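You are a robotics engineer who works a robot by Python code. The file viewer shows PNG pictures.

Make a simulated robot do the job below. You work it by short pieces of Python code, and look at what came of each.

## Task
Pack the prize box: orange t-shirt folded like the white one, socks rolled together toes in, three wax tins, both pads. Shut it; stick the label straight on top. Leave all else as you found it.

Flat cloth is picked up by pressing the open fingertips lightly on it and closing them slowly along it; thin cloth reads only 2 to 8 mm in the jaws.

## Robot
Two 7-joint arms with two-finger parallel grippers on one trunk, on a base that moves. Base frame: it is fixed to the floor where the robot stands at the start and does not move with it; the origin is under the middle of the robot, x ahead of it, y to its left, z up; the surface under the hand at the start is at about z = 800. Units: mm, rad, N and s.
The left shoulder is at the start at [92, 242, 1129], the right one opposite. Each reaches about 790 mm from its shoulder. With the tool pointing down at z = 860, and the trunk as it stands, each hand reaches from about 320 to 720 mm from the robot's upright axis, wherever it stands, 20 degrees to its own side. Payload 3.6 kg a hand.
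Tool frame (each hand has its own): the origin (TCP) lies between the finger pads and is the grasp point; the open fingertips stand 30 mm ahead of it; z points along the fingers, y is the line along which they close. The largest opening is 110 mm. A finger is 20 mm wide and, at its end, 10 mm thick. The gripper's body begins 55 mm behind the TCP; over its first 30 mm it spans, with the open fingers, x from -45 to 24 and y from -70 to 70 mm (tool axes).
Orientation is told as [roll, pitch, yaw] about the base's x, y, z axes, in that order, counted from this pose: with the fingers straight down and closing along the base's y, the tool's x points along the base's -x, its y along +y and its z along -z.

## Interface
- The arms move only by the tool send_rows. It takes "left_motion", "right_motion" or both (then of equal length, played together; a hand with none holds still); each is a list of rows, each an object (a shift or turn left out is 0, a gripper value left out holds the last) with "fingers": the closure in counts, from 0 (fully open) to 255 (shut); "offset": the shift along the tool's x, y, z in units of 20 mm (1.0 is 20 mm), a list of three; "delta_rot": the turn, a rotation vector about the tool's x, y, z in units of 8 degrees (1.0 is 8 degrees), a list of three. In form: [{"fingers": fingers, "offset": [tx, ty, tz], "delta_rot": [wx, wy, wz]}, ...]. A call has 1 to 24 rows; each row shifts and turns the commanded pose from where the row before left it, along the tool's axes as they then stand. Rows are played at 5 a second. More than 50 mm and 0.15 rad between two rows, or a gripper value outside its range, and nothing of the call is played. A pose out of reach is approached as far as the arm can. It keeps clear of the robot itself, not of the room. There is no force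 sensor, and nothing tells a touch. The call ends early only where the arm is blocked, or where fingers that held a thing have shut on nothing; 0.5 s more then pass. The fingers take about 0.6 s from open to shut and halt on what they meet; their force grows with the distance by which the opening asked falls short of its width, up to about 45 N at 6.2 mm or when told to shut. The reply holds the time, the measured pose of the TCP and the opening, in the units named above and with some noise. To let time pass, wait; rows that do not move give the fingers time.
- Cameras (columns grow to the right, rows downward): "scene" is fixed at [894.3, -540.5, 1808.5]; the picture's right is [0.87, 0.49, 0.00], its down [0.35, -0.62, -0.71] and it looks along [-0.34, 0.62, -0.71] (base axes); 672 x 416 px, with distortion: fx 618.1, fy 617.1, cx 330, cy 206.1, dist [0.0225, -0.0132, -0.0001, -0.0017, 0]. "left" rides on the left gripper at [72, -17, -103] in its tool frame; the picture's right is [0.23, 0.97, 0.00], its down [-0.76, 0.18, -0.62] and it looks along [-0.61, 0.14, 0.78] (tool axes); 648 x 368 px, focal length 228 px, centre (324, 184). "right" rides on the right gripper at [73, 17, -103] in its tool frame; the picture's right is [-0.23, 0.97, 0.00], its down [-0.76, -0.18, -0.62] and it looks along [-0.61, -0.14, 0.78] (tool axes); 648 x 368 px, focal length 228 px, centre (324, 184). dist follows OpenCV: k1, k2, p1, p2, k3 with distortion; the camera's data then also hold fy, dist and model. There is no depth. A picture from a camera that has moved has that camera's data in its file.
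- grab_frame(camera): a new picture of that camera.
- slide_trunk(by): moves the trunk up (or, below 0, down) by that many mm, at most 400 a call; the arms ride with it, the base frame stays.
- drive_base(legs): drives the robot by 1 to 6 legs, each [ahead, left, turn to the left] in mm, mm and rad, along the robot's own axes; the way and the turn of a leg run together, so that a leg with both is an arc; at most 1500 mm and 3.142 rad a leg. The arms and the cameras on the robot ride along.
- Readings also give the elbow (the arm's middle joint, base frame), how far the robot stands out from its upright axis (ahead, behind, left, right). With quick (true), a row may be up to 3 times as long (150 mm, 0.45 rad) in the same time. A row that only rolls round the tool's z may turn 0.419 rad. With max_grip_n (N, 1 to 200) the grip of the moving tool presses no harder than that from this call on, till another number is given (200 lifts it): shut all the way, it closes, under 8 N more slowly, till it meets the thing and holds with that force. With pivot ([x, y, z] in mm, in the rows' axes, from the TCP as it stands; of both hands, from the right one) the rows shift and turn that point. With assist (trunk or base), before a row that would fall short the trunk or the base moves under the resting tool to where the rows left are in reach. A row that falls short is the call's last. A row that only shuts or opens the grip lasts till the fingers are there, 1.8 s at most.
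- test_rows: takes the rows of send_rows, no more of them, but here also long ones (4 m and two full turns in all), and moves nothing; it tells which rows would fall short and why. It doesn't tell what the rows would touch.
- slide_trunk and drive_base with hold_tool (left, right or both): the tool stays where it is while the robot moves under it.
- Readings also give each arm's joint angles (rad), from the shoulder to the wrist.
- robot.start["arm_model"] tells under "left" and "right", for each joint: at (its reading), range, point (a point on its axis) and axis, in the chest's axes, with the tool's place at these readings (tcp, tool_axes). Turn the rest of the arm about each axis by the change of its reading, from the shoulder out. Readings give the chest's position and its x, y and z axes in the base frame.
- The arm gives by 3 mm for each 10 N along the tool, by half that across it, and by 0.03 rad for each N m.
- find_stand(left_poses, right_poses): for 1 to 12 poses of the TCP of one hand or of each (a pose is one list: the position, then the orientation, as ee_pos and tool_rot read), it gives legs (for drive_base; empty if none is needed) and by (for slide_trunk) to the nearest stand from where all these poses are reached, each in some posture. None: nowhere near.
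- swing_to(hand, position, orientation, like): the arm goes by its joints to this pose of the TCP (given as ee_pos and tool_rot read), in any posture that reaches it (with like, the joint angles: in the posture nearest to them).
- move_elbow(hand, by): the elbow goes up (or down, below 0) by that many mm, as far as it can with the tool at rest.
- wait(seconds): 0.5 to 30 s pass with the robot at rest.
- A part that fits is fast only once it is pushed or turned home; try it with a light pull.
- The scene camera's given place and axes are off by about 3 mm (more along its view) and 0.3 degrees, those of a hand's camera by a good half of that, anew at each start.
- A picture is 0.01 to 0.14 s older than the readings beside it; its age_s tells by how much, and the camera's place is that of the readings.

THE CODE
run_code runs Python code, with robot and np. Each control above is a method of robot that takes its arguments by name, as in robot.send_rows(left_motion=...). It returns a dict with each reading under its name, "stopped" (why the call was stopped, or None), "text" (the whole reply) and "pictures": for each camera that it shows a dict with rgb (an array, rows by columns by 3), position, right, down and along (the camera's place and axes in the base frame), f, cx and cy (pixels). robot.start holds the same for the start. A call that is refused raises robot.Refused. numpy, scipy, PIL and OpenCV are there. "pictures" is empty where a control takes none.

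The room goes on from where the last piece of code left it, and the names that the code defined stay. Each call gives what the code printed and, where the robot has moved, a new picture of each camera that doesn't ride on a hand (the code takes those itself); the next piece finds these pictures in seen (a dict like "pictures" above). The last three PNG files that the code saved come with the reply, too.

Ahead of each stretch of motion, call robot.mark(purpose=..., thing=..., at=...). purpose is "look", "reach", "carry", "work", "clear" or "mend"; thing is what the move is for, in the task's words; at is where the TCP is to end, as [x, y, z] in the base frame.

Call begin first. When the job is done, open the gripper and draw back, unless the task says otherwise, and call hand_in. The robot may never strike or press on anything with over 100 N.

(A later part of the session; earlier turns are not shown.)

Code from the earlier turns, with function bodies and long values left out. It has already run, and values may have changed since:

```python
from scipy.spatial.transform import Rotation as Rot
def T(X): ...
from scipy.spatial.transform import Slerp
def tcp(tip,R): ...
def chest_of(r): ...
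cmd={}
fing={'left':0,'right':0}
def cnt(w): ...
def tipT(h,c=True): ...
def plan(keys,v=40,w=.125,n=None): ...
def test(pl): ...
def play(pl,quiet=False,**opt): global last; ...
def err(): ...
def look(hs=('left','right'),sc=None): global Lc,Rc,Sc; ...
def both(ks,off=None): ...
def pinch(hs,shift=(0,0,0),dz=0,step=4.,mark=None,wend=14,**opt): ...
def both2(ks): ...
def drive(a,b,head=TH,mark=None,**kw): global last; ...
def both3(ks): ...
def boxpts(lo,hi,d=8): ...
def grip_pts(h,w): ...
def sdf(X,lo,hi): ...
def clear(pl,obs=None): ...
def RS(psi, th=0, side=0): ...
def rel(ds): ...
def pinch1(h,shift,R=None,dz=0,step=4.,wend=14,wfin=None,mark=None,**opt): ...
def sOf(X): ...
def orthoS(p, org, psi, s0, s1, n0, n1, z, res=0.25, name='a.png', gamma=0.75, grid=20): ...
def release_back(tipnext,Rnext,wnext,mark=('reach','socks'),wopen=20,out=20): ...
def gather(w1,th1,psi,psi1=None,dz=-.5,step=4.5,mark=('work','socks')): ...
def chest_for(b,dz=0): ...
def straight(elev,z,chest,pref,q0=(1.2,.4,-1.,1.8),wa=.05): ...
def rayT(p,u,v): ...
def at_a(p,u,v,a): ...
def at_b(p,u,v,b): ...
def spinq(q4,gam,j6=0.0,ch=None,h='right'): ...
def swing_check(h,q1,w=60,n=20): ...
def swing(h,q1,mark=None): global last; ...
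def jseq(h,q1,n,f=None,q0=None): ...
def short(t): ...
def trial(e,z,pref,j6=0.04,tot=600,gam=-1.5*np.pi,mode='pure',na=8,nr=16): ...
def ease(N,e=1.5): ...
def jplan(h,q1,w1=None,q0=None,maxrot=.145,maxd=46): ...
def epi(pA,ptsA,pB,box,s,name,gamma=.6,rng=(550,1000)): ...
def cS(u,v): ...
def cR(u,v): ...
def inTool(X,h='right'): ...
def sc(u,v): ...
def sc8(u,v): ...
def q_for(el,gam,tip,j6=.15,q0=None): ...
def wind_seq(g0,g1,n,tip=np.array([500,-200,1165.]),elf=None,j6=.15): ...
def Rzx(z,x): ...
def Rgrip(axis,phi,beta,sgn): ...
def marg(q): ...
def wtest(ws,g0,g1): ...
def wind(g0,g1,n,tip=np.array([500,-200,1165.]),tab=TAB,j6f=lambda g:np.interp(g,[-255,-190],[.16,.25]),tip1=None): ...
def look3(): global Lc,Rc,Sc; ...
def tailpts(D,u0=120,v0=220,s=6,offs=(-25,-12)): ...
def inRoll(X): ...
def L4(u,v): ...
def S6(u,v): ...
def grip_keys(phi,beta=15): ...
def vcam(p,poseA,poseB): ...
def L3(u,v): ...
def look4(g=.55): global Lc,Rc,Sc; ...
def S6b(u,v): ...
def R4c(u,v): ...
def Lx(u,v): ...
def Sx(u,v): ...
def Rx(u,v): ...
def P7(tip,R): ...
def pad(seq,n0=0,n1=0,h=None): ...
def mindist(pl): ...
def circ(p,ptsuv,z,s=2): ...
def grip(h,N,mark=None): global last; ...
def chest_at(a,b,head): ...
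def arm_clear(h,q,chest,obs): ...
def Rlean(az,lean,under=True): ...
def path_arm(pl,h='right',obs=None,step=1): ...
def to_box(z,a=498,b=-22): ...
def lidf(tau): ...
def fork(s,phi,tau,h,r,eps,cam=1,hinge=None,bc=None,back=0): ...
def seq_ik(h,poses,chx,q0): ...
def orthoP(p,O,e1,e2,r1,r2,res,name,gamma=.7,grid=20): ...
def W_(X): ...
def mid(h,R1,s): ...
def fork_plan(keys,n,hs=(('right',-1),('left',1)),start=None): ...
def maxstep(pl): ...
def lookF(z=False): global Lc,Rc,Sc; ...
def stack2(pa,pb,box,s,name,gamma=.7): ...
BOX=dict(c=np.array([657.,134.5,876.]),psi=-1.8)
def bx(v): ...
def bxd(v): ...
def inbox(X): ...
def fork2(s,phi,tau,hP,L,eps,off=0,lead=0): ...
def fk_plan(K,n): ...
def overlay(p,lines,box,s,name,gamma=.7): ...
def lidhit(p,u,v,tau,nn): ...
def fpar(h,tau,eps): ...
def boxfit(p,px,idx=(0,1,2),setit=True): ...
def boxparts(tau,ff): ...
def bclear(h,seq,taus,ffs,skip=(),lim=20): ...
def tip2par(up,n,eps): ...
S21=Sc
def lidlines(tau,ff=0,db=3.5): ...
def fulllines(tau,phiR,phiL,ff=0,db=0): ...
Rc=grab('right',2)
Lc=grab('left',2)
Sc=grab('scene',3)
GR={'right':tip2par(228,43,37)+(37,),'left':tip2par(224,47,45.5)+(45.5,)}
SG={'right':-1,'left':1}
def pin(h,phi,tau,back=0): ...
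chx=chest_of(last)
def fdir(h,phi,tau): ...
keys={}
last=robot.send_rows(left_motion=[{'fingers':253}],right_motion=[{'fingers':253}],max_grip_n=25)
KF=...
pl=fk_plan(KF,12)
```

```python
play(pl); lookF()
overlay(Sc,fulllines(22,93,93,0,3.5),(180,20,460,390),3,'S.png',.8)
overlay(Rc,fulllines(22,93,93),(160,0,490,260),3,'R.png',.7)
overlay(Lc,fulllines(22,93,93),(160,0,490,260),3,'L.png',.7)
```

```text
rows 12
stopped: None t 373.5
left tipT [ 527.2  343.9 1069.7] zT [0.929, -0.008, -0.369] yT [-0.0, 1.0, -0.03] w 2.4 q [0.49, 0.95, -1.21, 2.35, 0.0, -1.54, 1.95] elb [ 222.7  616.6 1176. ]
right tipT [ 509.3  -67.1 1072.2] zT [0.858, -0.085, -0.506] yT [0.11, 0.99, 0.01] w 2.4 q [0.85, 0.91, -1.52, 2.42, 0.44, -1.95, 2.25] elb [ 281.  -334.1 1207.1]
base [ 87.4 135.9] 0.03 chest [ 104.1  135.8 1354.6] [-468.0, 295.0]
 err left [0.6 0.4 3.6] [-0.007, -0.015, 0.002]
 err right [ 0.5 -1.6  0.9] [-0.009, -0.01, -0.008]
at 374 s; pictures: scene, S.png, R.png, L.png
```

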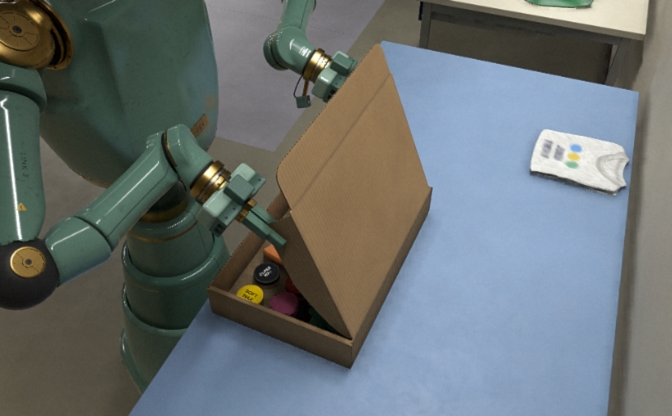

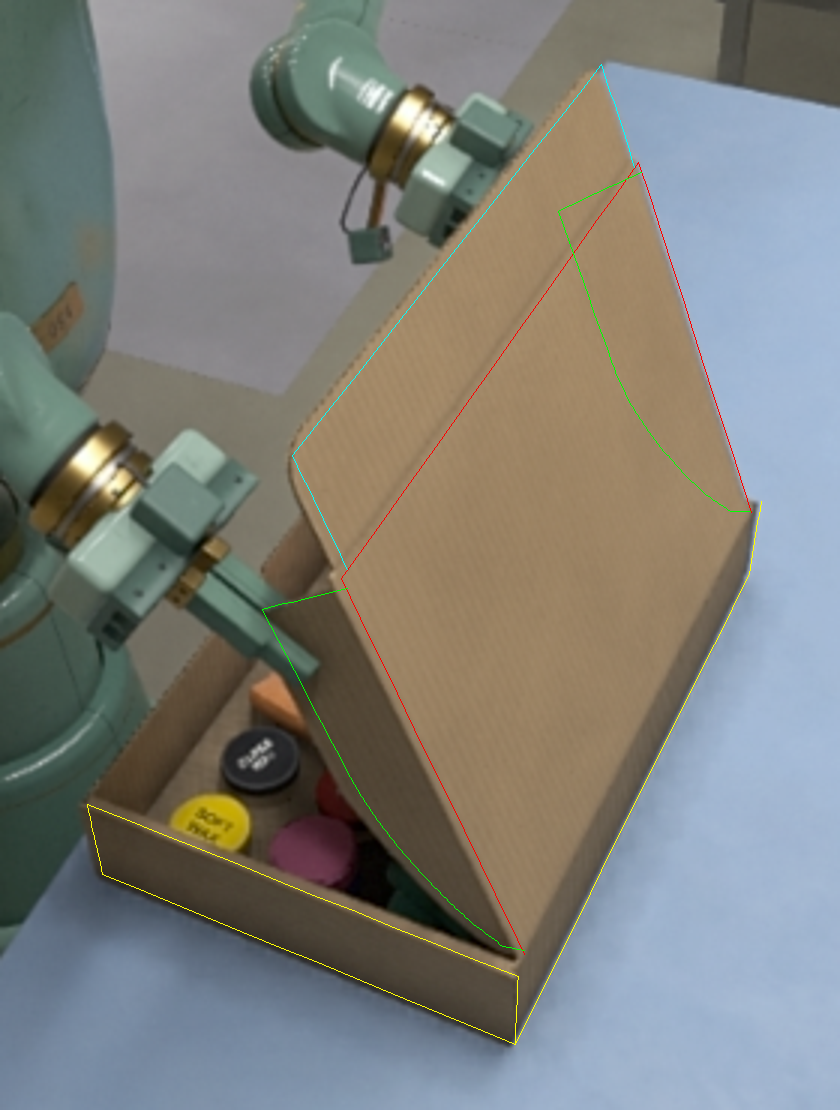

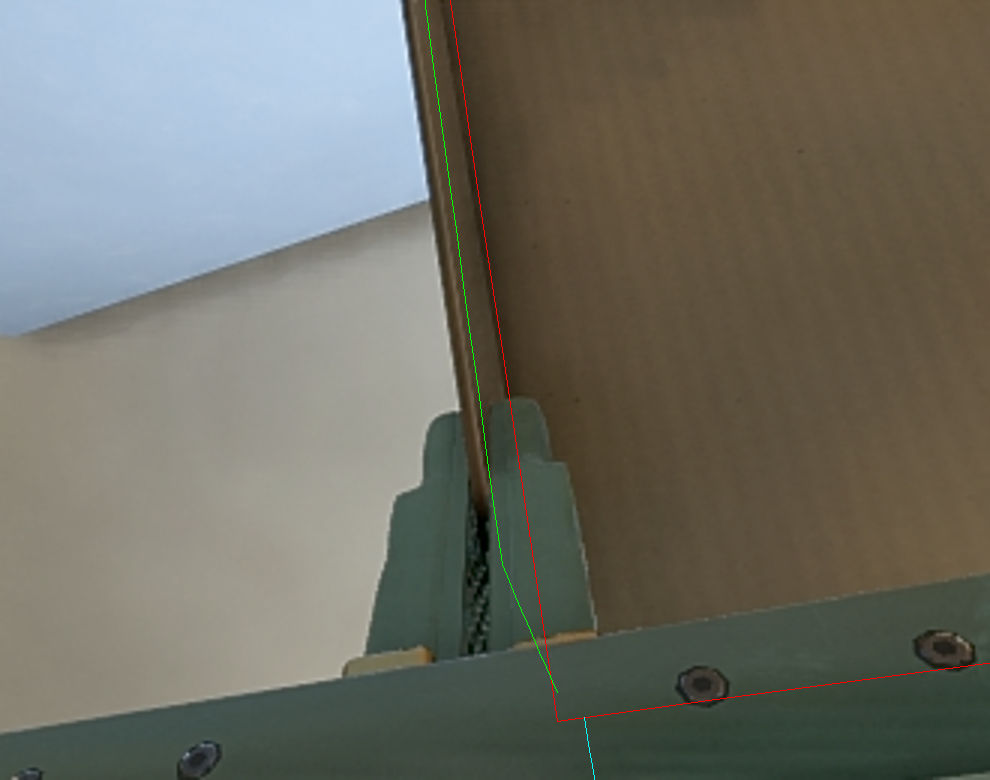

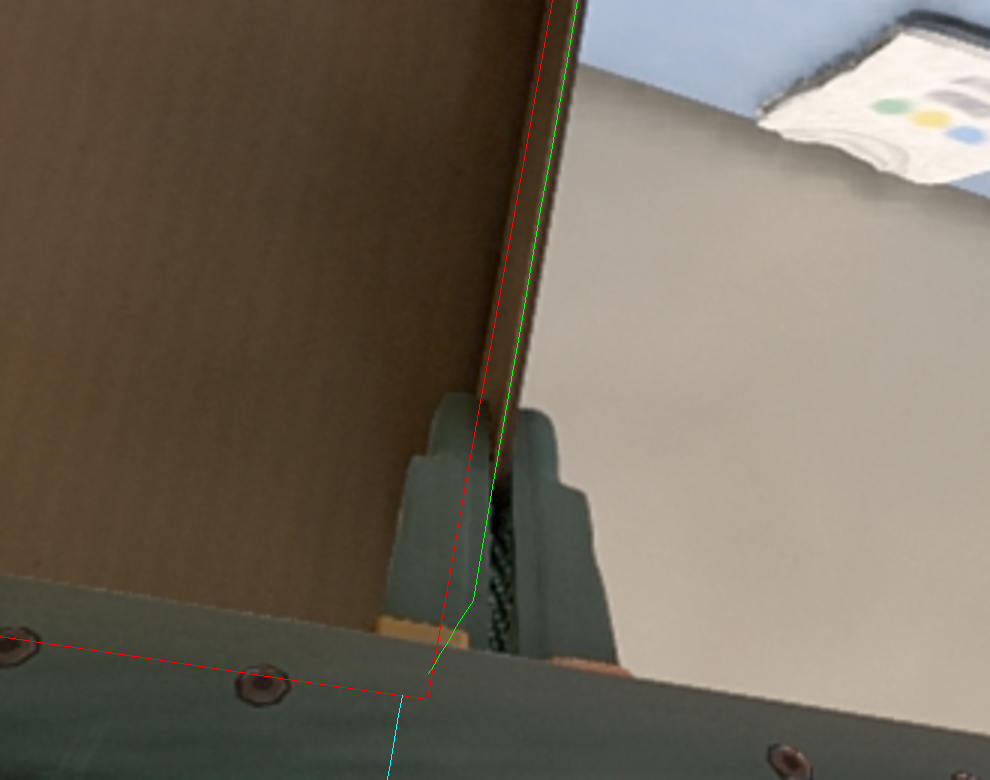

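```python
KF={h:[(93,22,GR[h][0],GR[h][1],GR[h][2],0,0,0.86),(92.5,58,GR[h][0],GR[h][1],GR[h][2],0,0,0.86)] for h in ('right','left')}
pl=fk_plan(KF,10); t_=test(pl); print(maxstep(pl),short(t_))
if 'every row is in reach' in t_:
    robot.mark(purpose='work',thing='prize box lid',at=[round(float(x),1) for x in pl['right'][-1][0]])
    play(pl); lookF()
    overlay(Sc,fulllines(58,92.5,92.5,0,3.5),(140,60,460,390),3,'S.png',.8)
    overlay(Rc,fulllines(58,92.5,92.5),(0,0,648,368),2,'R.png',.6)
    overlay(Lc,fulllines(58,92.5,92.5),(0,0,648,368),2,'L.png',.6)
```

```text
[(19, np.float64(0.074)), (19, np.float64(0.074))] OK
rows 10
stopped: None t 376.2
left tipT [438.1 347.8 959.4] zT [0.967, -0.018, 0.254] yT [0.03, 1.0, -0.05] w 2.7 q [0.15, 0.7, -1.41, 1.59, -1.14, -1.79, 2.88] elb [ 156.6  555.1 1098. ]
right tipT [417.9 -62.3 960.8] zT [0.991, -0.083, 0.101] yT [0.08, 1.0, 0.03] w 2.4 q [0.34, 0.69, -1.73, 1.77, -0.66, -2.11, 2.83] elb [ 196.6 -280.5 1105. ]
base [ 87.4 135.9] 0.03 chest [ 104.1  135.9 1354.7] [-468.0, 295.0]
 err left [-1.2 -0.3  4.6] [-0.011, -0.022, -0.005]
 err right [-0.1 -0.9  0.4] [-0.004, -0.014, -0.008]
at 377 s; pictures: scene, S.png, R.png, L.png
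```

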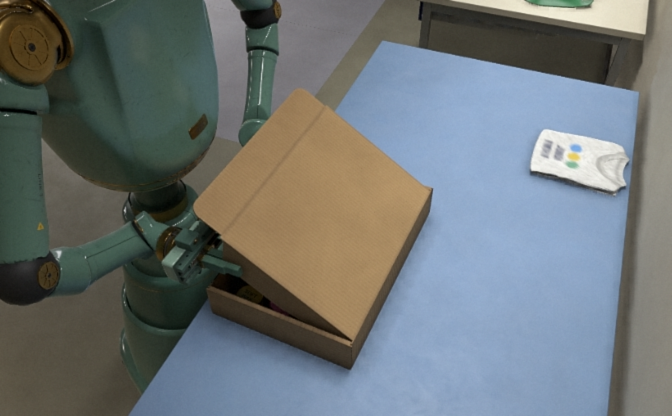

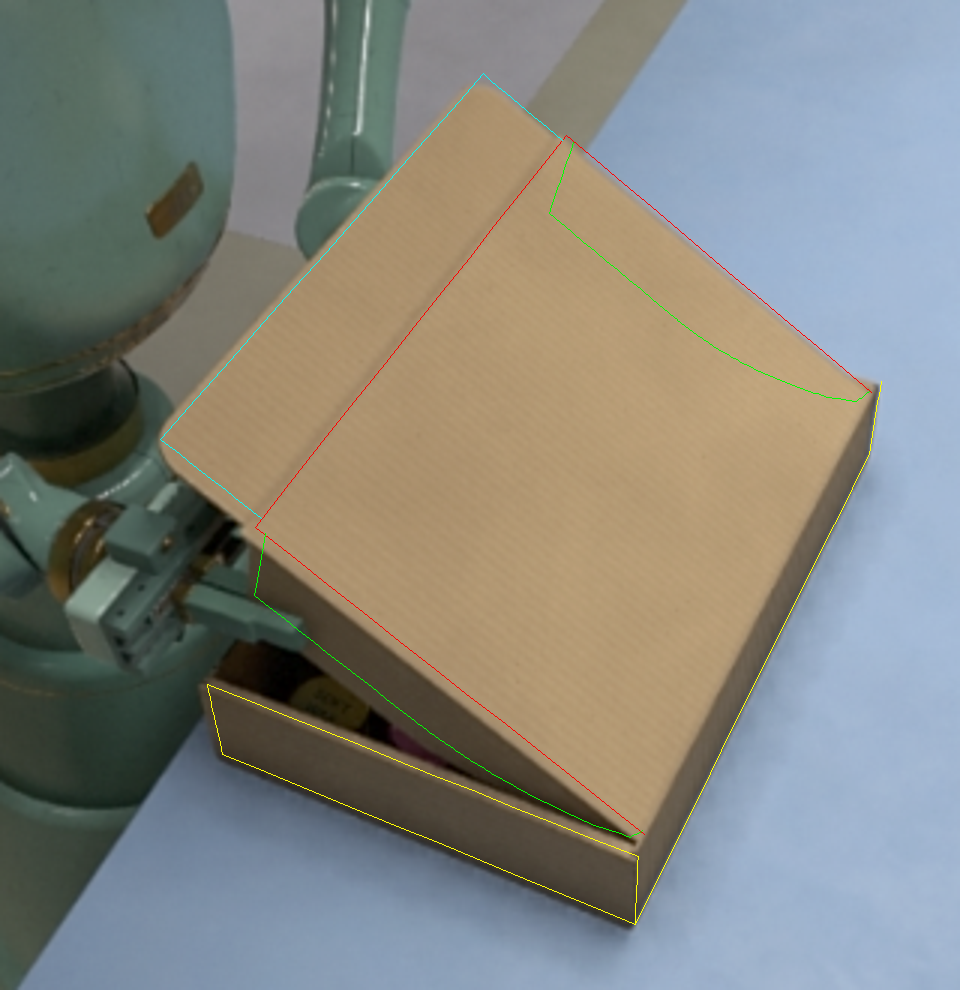

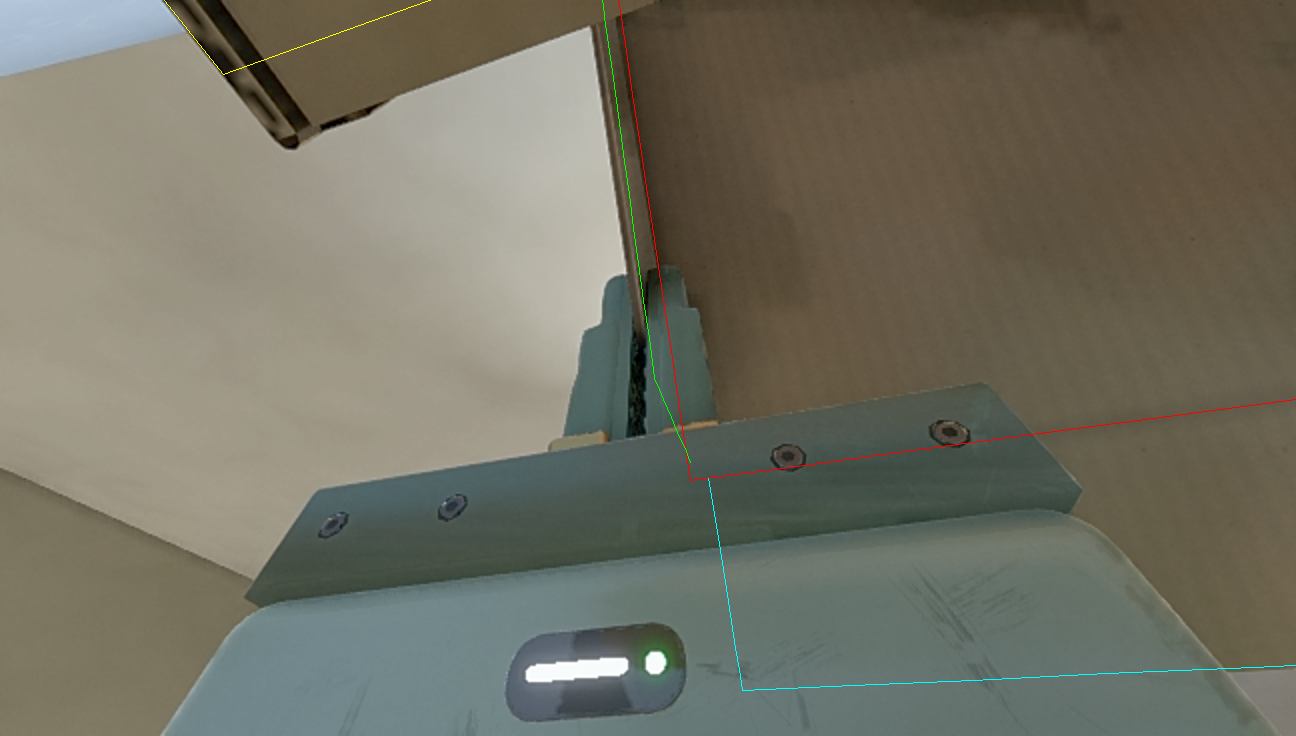

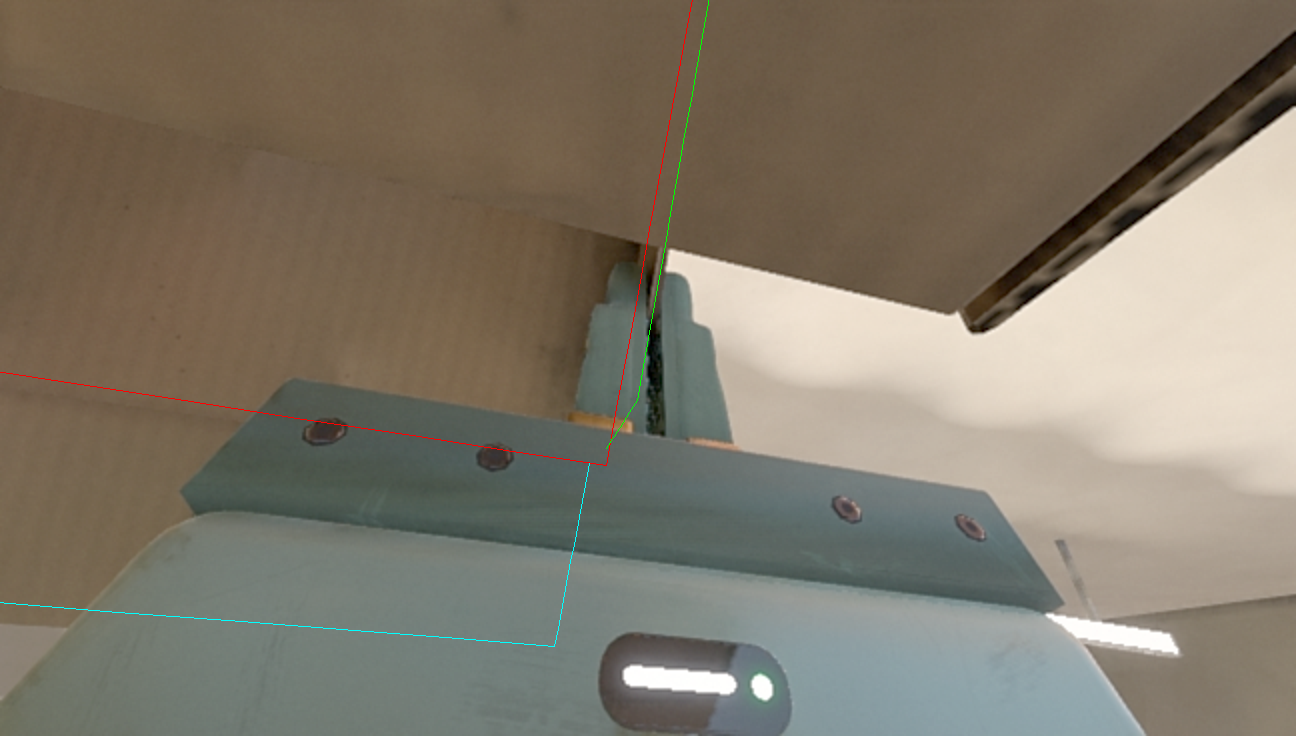

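```python
stack2(S21,Sc,(195,270,255,330),10,'a.png')
stack2(S21,Sc,(330,320,390,380),10,'b.png')
def vpose(tau,ff,r,gam,w,brel,cam=-1,lean=0):
    """front fingertip on the outer face of the front flap; gam = hand's inclination to the lid normal"""
    up_,n=lidf(tau); g=np.radians(gam); a=np.radians(ff); yb=np.array([0,1.,0])
    z=-np.sin(g)*up_+np.cos(g)*n; yr=-np.cos(g)*up_-np.sin(g)*n      # yr: from front finger to rear finger
    l=np.radians(lean); z2=np.cos(l)*z+np.sin(l)*yb; x=cam*(np.cos(l)*yb-np.sin(l)*z)
    f=np.cos(a)*up_+np.sin(a)*n; no=np.sin(a)*up_-np.cos(a)*n     # outer normal
    cs=[sx*10*x-(w/2+t)*yr for sx in(-1,1) for t in(0,10)]
    dmin=min(c@no for c in cs); cc=-(w/2+3)*yr
    tip=289*up_+(r-cc@f)*f+(1.5-dmin)*no+brel*yb
    rear=min(-(tip+sx*10*x+(w/2+t)*yr)@n for sx in(-1,1) for t in(0,10))-1.5
    return bx(tip),Rzx(bxd(z2),bxd(x)),rear
chx=chest_of(last); q0=last['right_joint angles']
for cam in(-1,1):
  for lean in (0,20):
    poses=[vpose(58.5,ff,r,31.5,97,70,cam,lean)[:2] for ff,r in((-12,62),(0,62),(50,60),(103,48))]+[vpose(t,103,48,31.5,97,70,cam,lean)[:2] for t in (70,80)]
    for qs in ([1.2,.8,-1.2,2.1,1.2,-1.9,1.2],[1.2,.8,-1.2,2.1,1.2,-1.9,-1.2],[1.2,.8,-1.2,2.1,1.2,-1.9,2.8]):
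        r=seq_ik('right',poses,chx,qs); print(cam,lean,r[:3],r[3][0].round(2),r[3][3].round(2),r[3][-1].round(2))
print(vpose(58.5,103,48,31.5,97,70)[2],vpose(58.5,0,62,31.5,97,70)[0])
```

```text
-1 0 (0, np.float64(0.36), np.int64(2)) [ 1.3 -0.  -1.5  1.7  2.  -2.1  0.9] [ 1.1 -0.  -1.5  1.6  1.7 -2.   0.7] [ 0.9 -0.  -1.8  1.6  1.1 -1.9  0.9]
-1 0 (0, np.float64(0.31), np.int64(2)) [ 1.5 -0.  -1.7  1.7  2.  -1.8  0.8] [ 1.3 -0.  -1.7  1.6  1.8 -1.7  0.6] [ 1.1 -0.1 -1.9  1.6  1.2 -1.7  1. ]
-1 0 (0, np.float64(0.36), np.int64(2)) [ 1.1 -0.  -1.3  1.7  2.  -2.4  1. ] [ 1.  -0.  -1.4  1.6  1.7 -2.1  0.7] [ 0.8 -0.  -1.7  1.6  1.1 -1.9  0.8]
-1 20 (0, np.float64(0.53), np.int64(4)) [ 1.1  0.2 -1.3  2.   1.7 -1.8  0.7] [ 0.9  0.2 -1.4  1.8  1.4 -1.7  0.4] [ 0.7  0.2 -1.6  1.8  0.7 -1.5  0.5]
-1 20 (0, np.float64(0.53), np.int64(4)) [ 1.2  0.2 -1.4  2.   1.7 -1.7  0.7] [ 1.   0.2 -1.4  1.8  1.5 -1.6  0.4] [ 0.8  0.2 -1.6  1.8  0.7 -1.5  0.6]
-1 20 (0, np.float64(0.53), np.int64(4)) [ 1.   0.2 -1.3  2.   1.7 -1.9  0.7] [ 0.9  0.2 -1.3  1.8  1.4 -1.7  0.4] [ 0.7  0.2 -1.5  1.8  0.7 -1.5  0.5]
1 0 (89, np.float64(0.01), np.int64(2)) [ 0.1 -0.4 -0.7  2.   0.7 -2.5  3. ] [ 0.2 -0.4 -0.6  1.7  0.7 -2.4  3. ] [ 0.  -0.3 -0.8  1.6  0.1 -1.9  3. ]
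1 0 (0, np.float64(0.37), np.int64(2)) [ 1.2 -0.  -1.4  1.7  2.  -2.2 -2.2] [ 1.  -0.  -1.4  1.6  1.7 -2.1 -2.5] [ 0.9 -0.  -1.7  1.6  1.1 -1.9 -2.3]
1 0 (102, np.float64(0.01), np.int64(2)) [ 2.3 -0.4 -2.4  1.7  2.8 -0.7  3. ] [ 2.  -0.4 -2.5  1.5  2.6 -0.7  3. ] [ 1.7 -0.4 -2.6  1.4  2.3 -0.6  3. ]
1 20 (93, np.float64(0.01), np.int64(3)) [ 2.3 -0.2 -2.5  2.   2.4 -0.2  3. ] [ 2.  -0.3 -2.6  1.7  2.3 -0.2  3. ] [ 1.6 -0.2 -2.6  1.5  1.9 -0.3  3. ]
1 20 (0, np.float64(0.27), np.int64(7)) [ 1.1  0.2 -1.3  2.   1.7 -1.9 -2.5] [ 0.9  0.2 -1.3  1.8  1.4 -1.7 -2.7] [ 0.8  0.2 -1.6  1.8  0.7 -1.5 -2.6]
1 20 (93, np.float64(0.01), np.int64(7)) [ 2.3 -0.2 -2.5  2.   2.4 -0.2  3. ] [ 2.  -0.3 -2.6  1.7  2.3 -0.2  3. ] [ 1.6 -0.2 -2.6  1.5  1.9 -0.3  3. ]
3.002687562094218 [ 402.5  214.8 1063.8]
at 377 s; pictures: a.png, b.png
```

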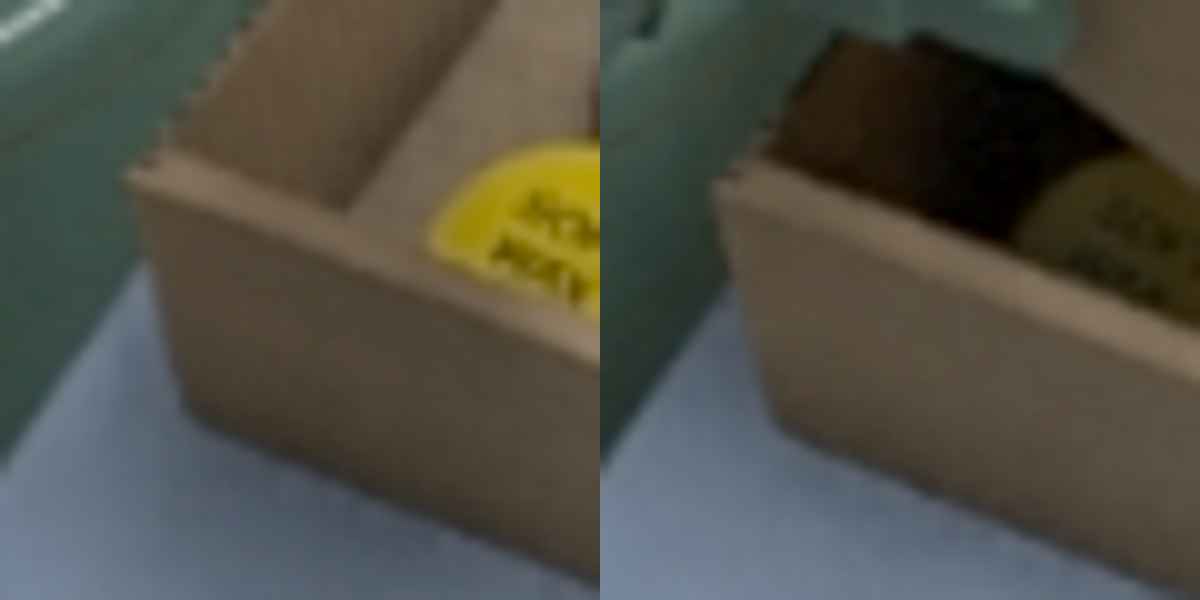

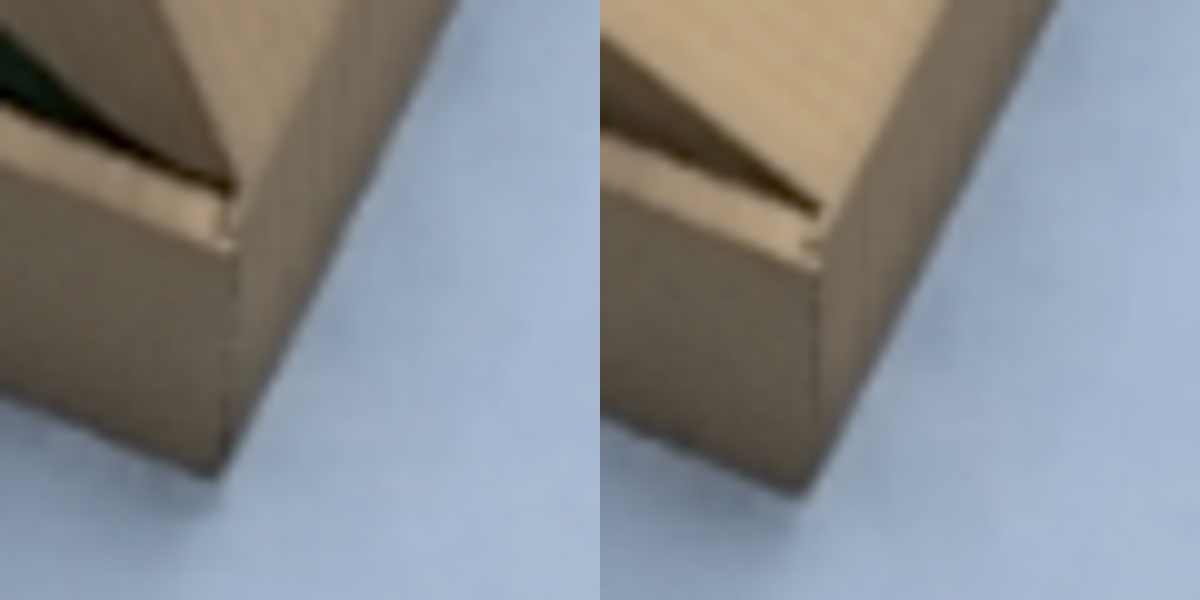

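```python
BOX['c']=np.array([643.,131.,876.]); TAU=58.7; BR=40; LE=15
h='right'; t0=tipT(h); R0_=cmd[h][1]; z0=T(R0_[:,2]); up_,n=lidf(TAU)
tv,Rv,_=vpose(TAU,-14,62,31.3,97,BR,-1,LE)
sl=Slerp([0,1],Rot.from_matrix([R0_,Rv]))
keys={h:[(t0-22*z0+[0,-2,-3],R0_,30),(t0-62*z0+[0,-12,0],sl(.04).as_matrix(),30),(bx([-290,-295,150]),sl(.35).as_matrix(),45),(bx([-265,-240,235]),sl(.75).as_matrix(),80),(tv+[0,-60,22],Rv,97),(tv,Rv,97)]}
pl=plan(keys,[18,35,45,45,45,30]); t_=test(pl); print(len(pl[h]),short(t_))
bclear(h,pl[h],TAU,0,lim=40)
r=seq_ik(h,[(T(p+30*R[:,2]),R) for p,R,f in pl[h]],chx,last[h+'_joint angles']); print(r[:3]); print(np.round(r[3][::2],2).tolist())
print([np.round(inbox(T(p+30*R[:,2]))).tolist() for p,R,f in pl[h]])
```

```text
28 ('10', 'joint 4 at its end (1 is at the shoulder)', '4.0', '0.035')
 bclear right {'fing-lid': (34, 0), 'fing-ff': (16, 27), 'fing-rf': (1, 0)}
(105, np.float64(0.01), np.int64(4))
[[0.3, 0.69, -1.7, 1.77, -0.71, -2.06, 2.8], [0.17, 0.72, -1.64, 1.8, -0.82, -2.04, 2.77], [0.15, 0.88, -1.69, 1.93, -0.9, -1.92, 2.66], [0.22, 1.14, -1.77, 2.13, -0.99, -1.7, 2.52], [0.29, 1.43, -1.79, 2.31, -1.1, -1.37, 2.37], [0.33, 1.64, -1.71, 2.46, -1.12, -1.02, 2.17], [0.96, 1.83, -2.07, 2.5, -1.2, -0.46, 1.97], [0.64, 1.87, -1.48, 2.5, -0.81, -0.07, 1.57], [-0.22, 2.1, -0.49, 2.5, -0.94, -0.02, 2.0], [-0.5, 2.49, -0.1, 2.5, -0.92, -0.07, 2.33], [-0.76, 2.56, 0.49, 2.5, 1.32, -0.49, 0.59], [-1.14, 2.56, 1.02, 2.3, 1.77, -0.91, 0.4], [-1.14, 2.56, 1.02, 2.29, 1.76, -0.8, 0.33], [-1.14, 2.56, 1.0, 2.3, 1.69, -0.71, 0.33]]
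[[-220.0, -203.0, 82.0], [-233.0, -204.0, 80.0], [-258.0, -208.0, 79.0], [-278.0, -216.0, 79.0], [-283.0, -228.0, 84.0], [-286.0, -244.0, 95.0], [-288.0, -262.0, 108.0], [-289.0, -279.0, 123.0], [-290.0, -291.0, 138.0], [-290.0, -295.0, 150.0], [-289.0, -294.0, 163.0], [-288.0, -291.0, 176.0], [-285.0, -286.0, 190.0], [-282.0, -279.0, 204.0], [-278.0, -271.0, 216.0], [-274.0, -262.0, 226.0], [-269.0, -251.0, 233.0], [-265.0, -240.0, 235.0], [-259.0, -219.0, 235.0], [-252.0, -183.0, 233.0], [-244.0, -140.0, 231.0], [-237.0, -94.0, 229.0], [-232.0, -53.0, 226.0], [-230.0, -23.0, 222.0], [-231.0, -2.0, 218.0], [-232.0, 18.0, 211.0], [-233.0, 33.0, 204.0], [-233.0, 40.0, 200.0]]
at 377 s; pictures: scene
```

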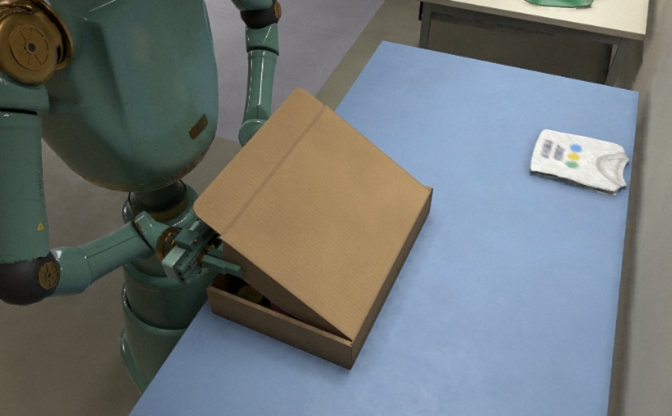

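```python
def trial(keys,v,h='right',tau=TAU,ff=0,verbose=True):
    pl=plan(keys,v); t_=test(pl); print(len(pl[h]),short(t_))
    bclear(h,pl[h],tau,ff,lim=40)
    if verbose:
        r=seq_ik(h,[(T(p+30*R[:,2]),R) for p,R,f in pl[h]],chest_of(last),last[h+'_joint angles']); print(r[:3]); print(np.round(r[3][::2],2).tolist())
        print([np.round(inbox(T(p+30*R[:,2]))).tolist() for p,R,f in pl[h]][::2])
    return pl
keys={h:[(t0-22*z0+[0,-2,-3],R0_,30),(t0-58*z0+[0,-14,0],sl(.04).as_matrix(),30),(bx([-245,-300,105]),sl(.25).as_matrix(),45),(bx([-160,-285,185]),sl(.6).as_matrix(),70),(bx([-175,-150,215]),sl(.92).as_matrix(),97),(tv,Rv,97)]}
pl=trial(keys,[18,35,45,45,45,35])
```

```text
25 OK
 bclear right {'fing-lid': (36, 0), 'fing-ff': (16, 24), 'fing-rf': (3, 0)}
(0, np.float64(0.19), np.int64(4))
[[0.3, 0.69, -1.7, 1.77, -0.71, -2.07, 2.81], [0.17, 0.77, -1.68, 1.84, -0.84, -2.04, 2.76], [0.27, 1.06, -1.76, 2.0, -0.93, -1.75, 2.64], [0.41, 1.33, -1.79, 2.15, -1.04, -1.33, 2.46], [0.57, 1.5, -1.69, 2.28, -0.98, -0.84, 2.13], [0.73, 1.58, -1.52, 2.32, -0.37, -0.39, 1.38], [0.85, 1.57, -1.36, 2.32, 0.98, -0.46, 0.14], [1.03, 1.39, -1.3, 2.32, 1.48, -0.97, -0.01], [1.22, 1.09, -1.36, 2.27, 1.72, -1.38, 0.17], [1.31, 0.86, -1.43, 2.22, 1.78, -1.52, 0.33], [1.35, 0.62, -1.49, 2.15, 1.79, -1.59, 0.51], [1.37, 0.4, -1.54, 2.07, 1.79, -1.62, 0.63], [1.37, 0.28, -1.56, 2.0, 1.78, -1.62, 0.68]]
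[[-222.0, -204.0, 82.0], [-272.0, -215.0, 79.0], [-261.0, -268.0, 90.0], [-241.0, -300.0, 109.0], [-208.0, -296.0, 137.0], [-172.0, -290.0, 167.0], [-160.0, -282.0, 188.0], [-164.0, -241.0, 203.0], [-171.0, -179.0, 213.0], [-181.0, -122.0, 214.0], [-199.0, -56.0, 211.0], [-220.0, 4.0, 205.0], [-233.0, 40.0, 200.0]]
at 377 s; pictures: scene
```

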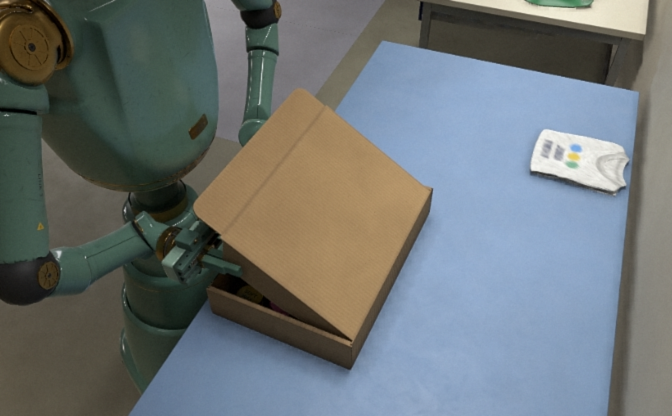

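```python
robot.mark(purpose='clear',thing='prize box side flap',at=[round(float(x),1) for x in pl['right'][3][0]])
play({'right':pl['right'][:4]}); rest=pl['right'][4:]
lookF()
overlay(Sc,fulllines(TAU,88,92.5,0,1.5),(140,60,460,390),3,'S.png',.7)
```

```text
rows 4
stopped: None t 378.0
left tipT [437.4 347.6 957.6] zT [0.968, -0.025, 0.25] yT [0.04, 1.0, -0.04] w 2.4 q [0.15, 0.7, -1.41, 1.59, -1.14, -1.79, 2.87] elb [ 156.9  556.3 1097.9]
right tipT [362.6 -91.7 958.8] zT [0.999, 0.046, -0.012] yT [-0.05, 1.0, -0.06] w 34.3 q [0.29, 0.88, -1.83, 1.92, -0.79, -2.01, 2.74] elb [ 171.7 -328.9 1139. ]
base [ 87.4 135.9] 0.03 chest [ 103.7  136.2 1354.5] [-468.0, 295.0]
 err left [-1.9 -0.5  2.7] [-0.007, -0.018, -0.01]
 err right [-0.2  0.   0.7] [-0.001, 0.002, 0.001]
at 378 s; pictures: scene, R.png, L.png, S.png
```

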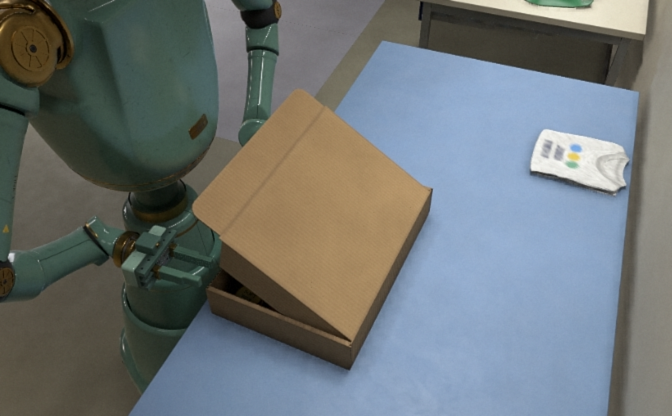

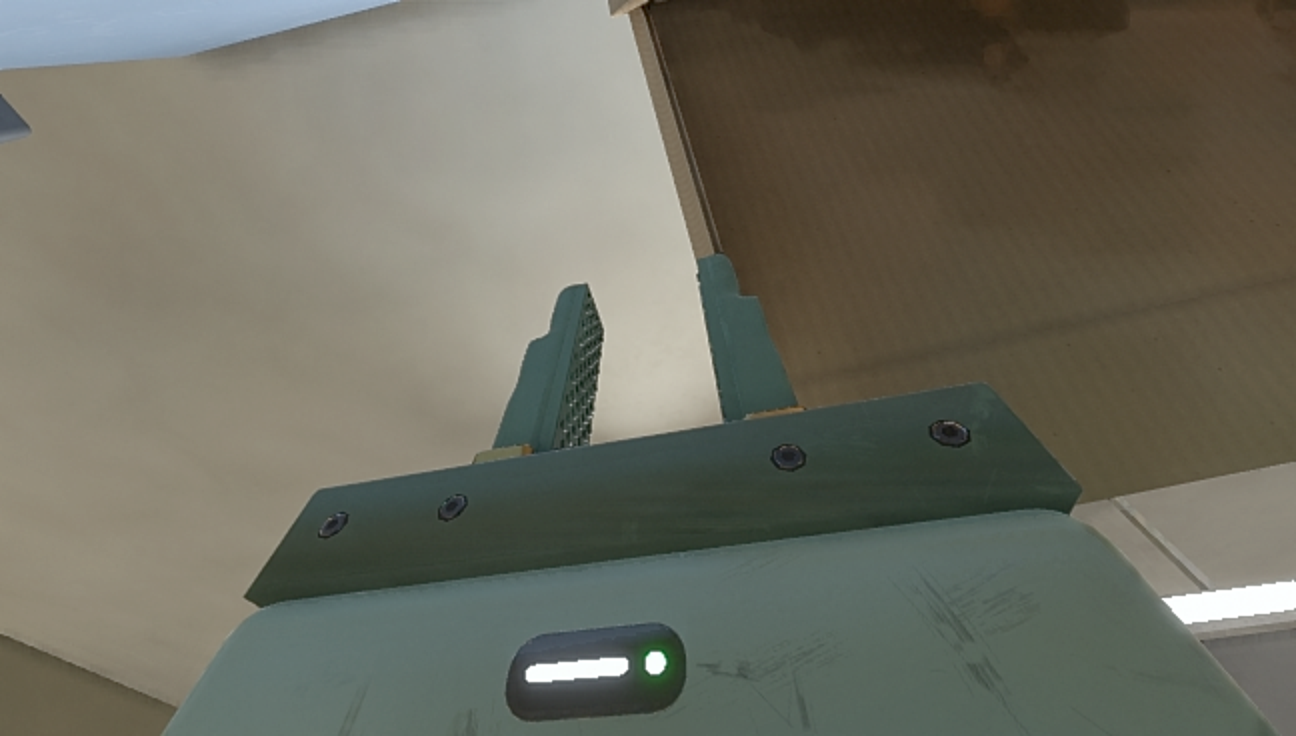

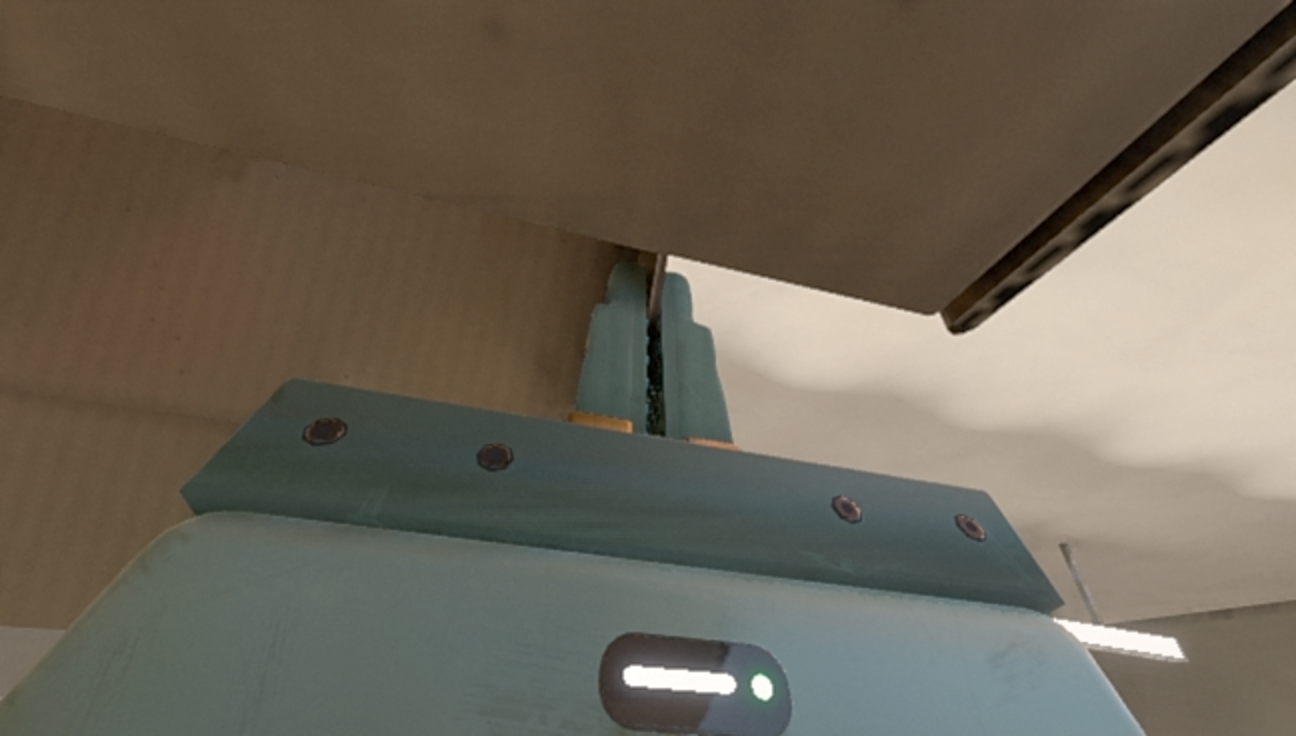

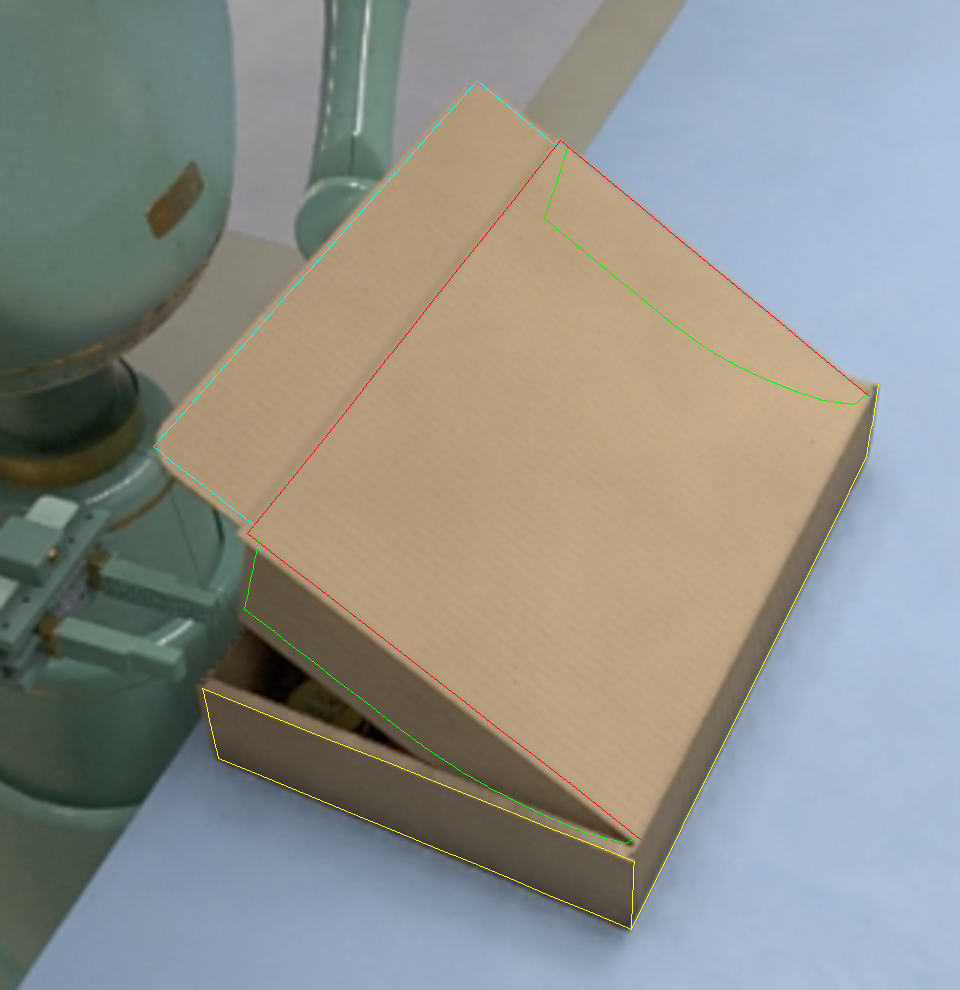

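```python
robot.mark(purpose='reach',thing='prize box front flap',at=[round(float(x),1) for x in rest[-1][0]])
play({'right':rest}); lookF()
overlay(Sc,fulllines(TAU,88,92.5,0,1.5),(140,60,460,390),3,'S.png',.7)
overlay(Rc,fulllines(TAU,88,92.5),(0,0,648,368),2,'R.png',.8)
```

```text
rows 21
stopped: None t 383.0
left tipT [437.4 347.7 957.1] zT [0.969, -0.027, 0.247] yT [0.04, 1.0, -0.04] w 2.4 q [0.15, 0.7, -1.41, 1.59, -1.14, -1.78, 2.87] elb [ 156.9  556.3 1097.9]
right tipT [ 412.5  182.8 1076.9] zT [0.011, 0.255, -0.967] yT [-1.0, 0.05, 0.0] w 96.6 q [1.55, 0.26, -1.72, 2.0, 1.79, -1.41, 0.65] elb [ 432.  -159.2 1328.8]
base [ 87.4 135.9] 0.03 chest [ 104.3  136.2 1353.8] [-468.0, 295.0]
 err left [-1.9 -0.5  2.2] [-0.006, -0.014, -0.012]
 err right [0.4 0.5 0.8] [-0.004, 0.002, -0.001]
at 383 s; pictures: scene, L.png, S.png, R.png
```

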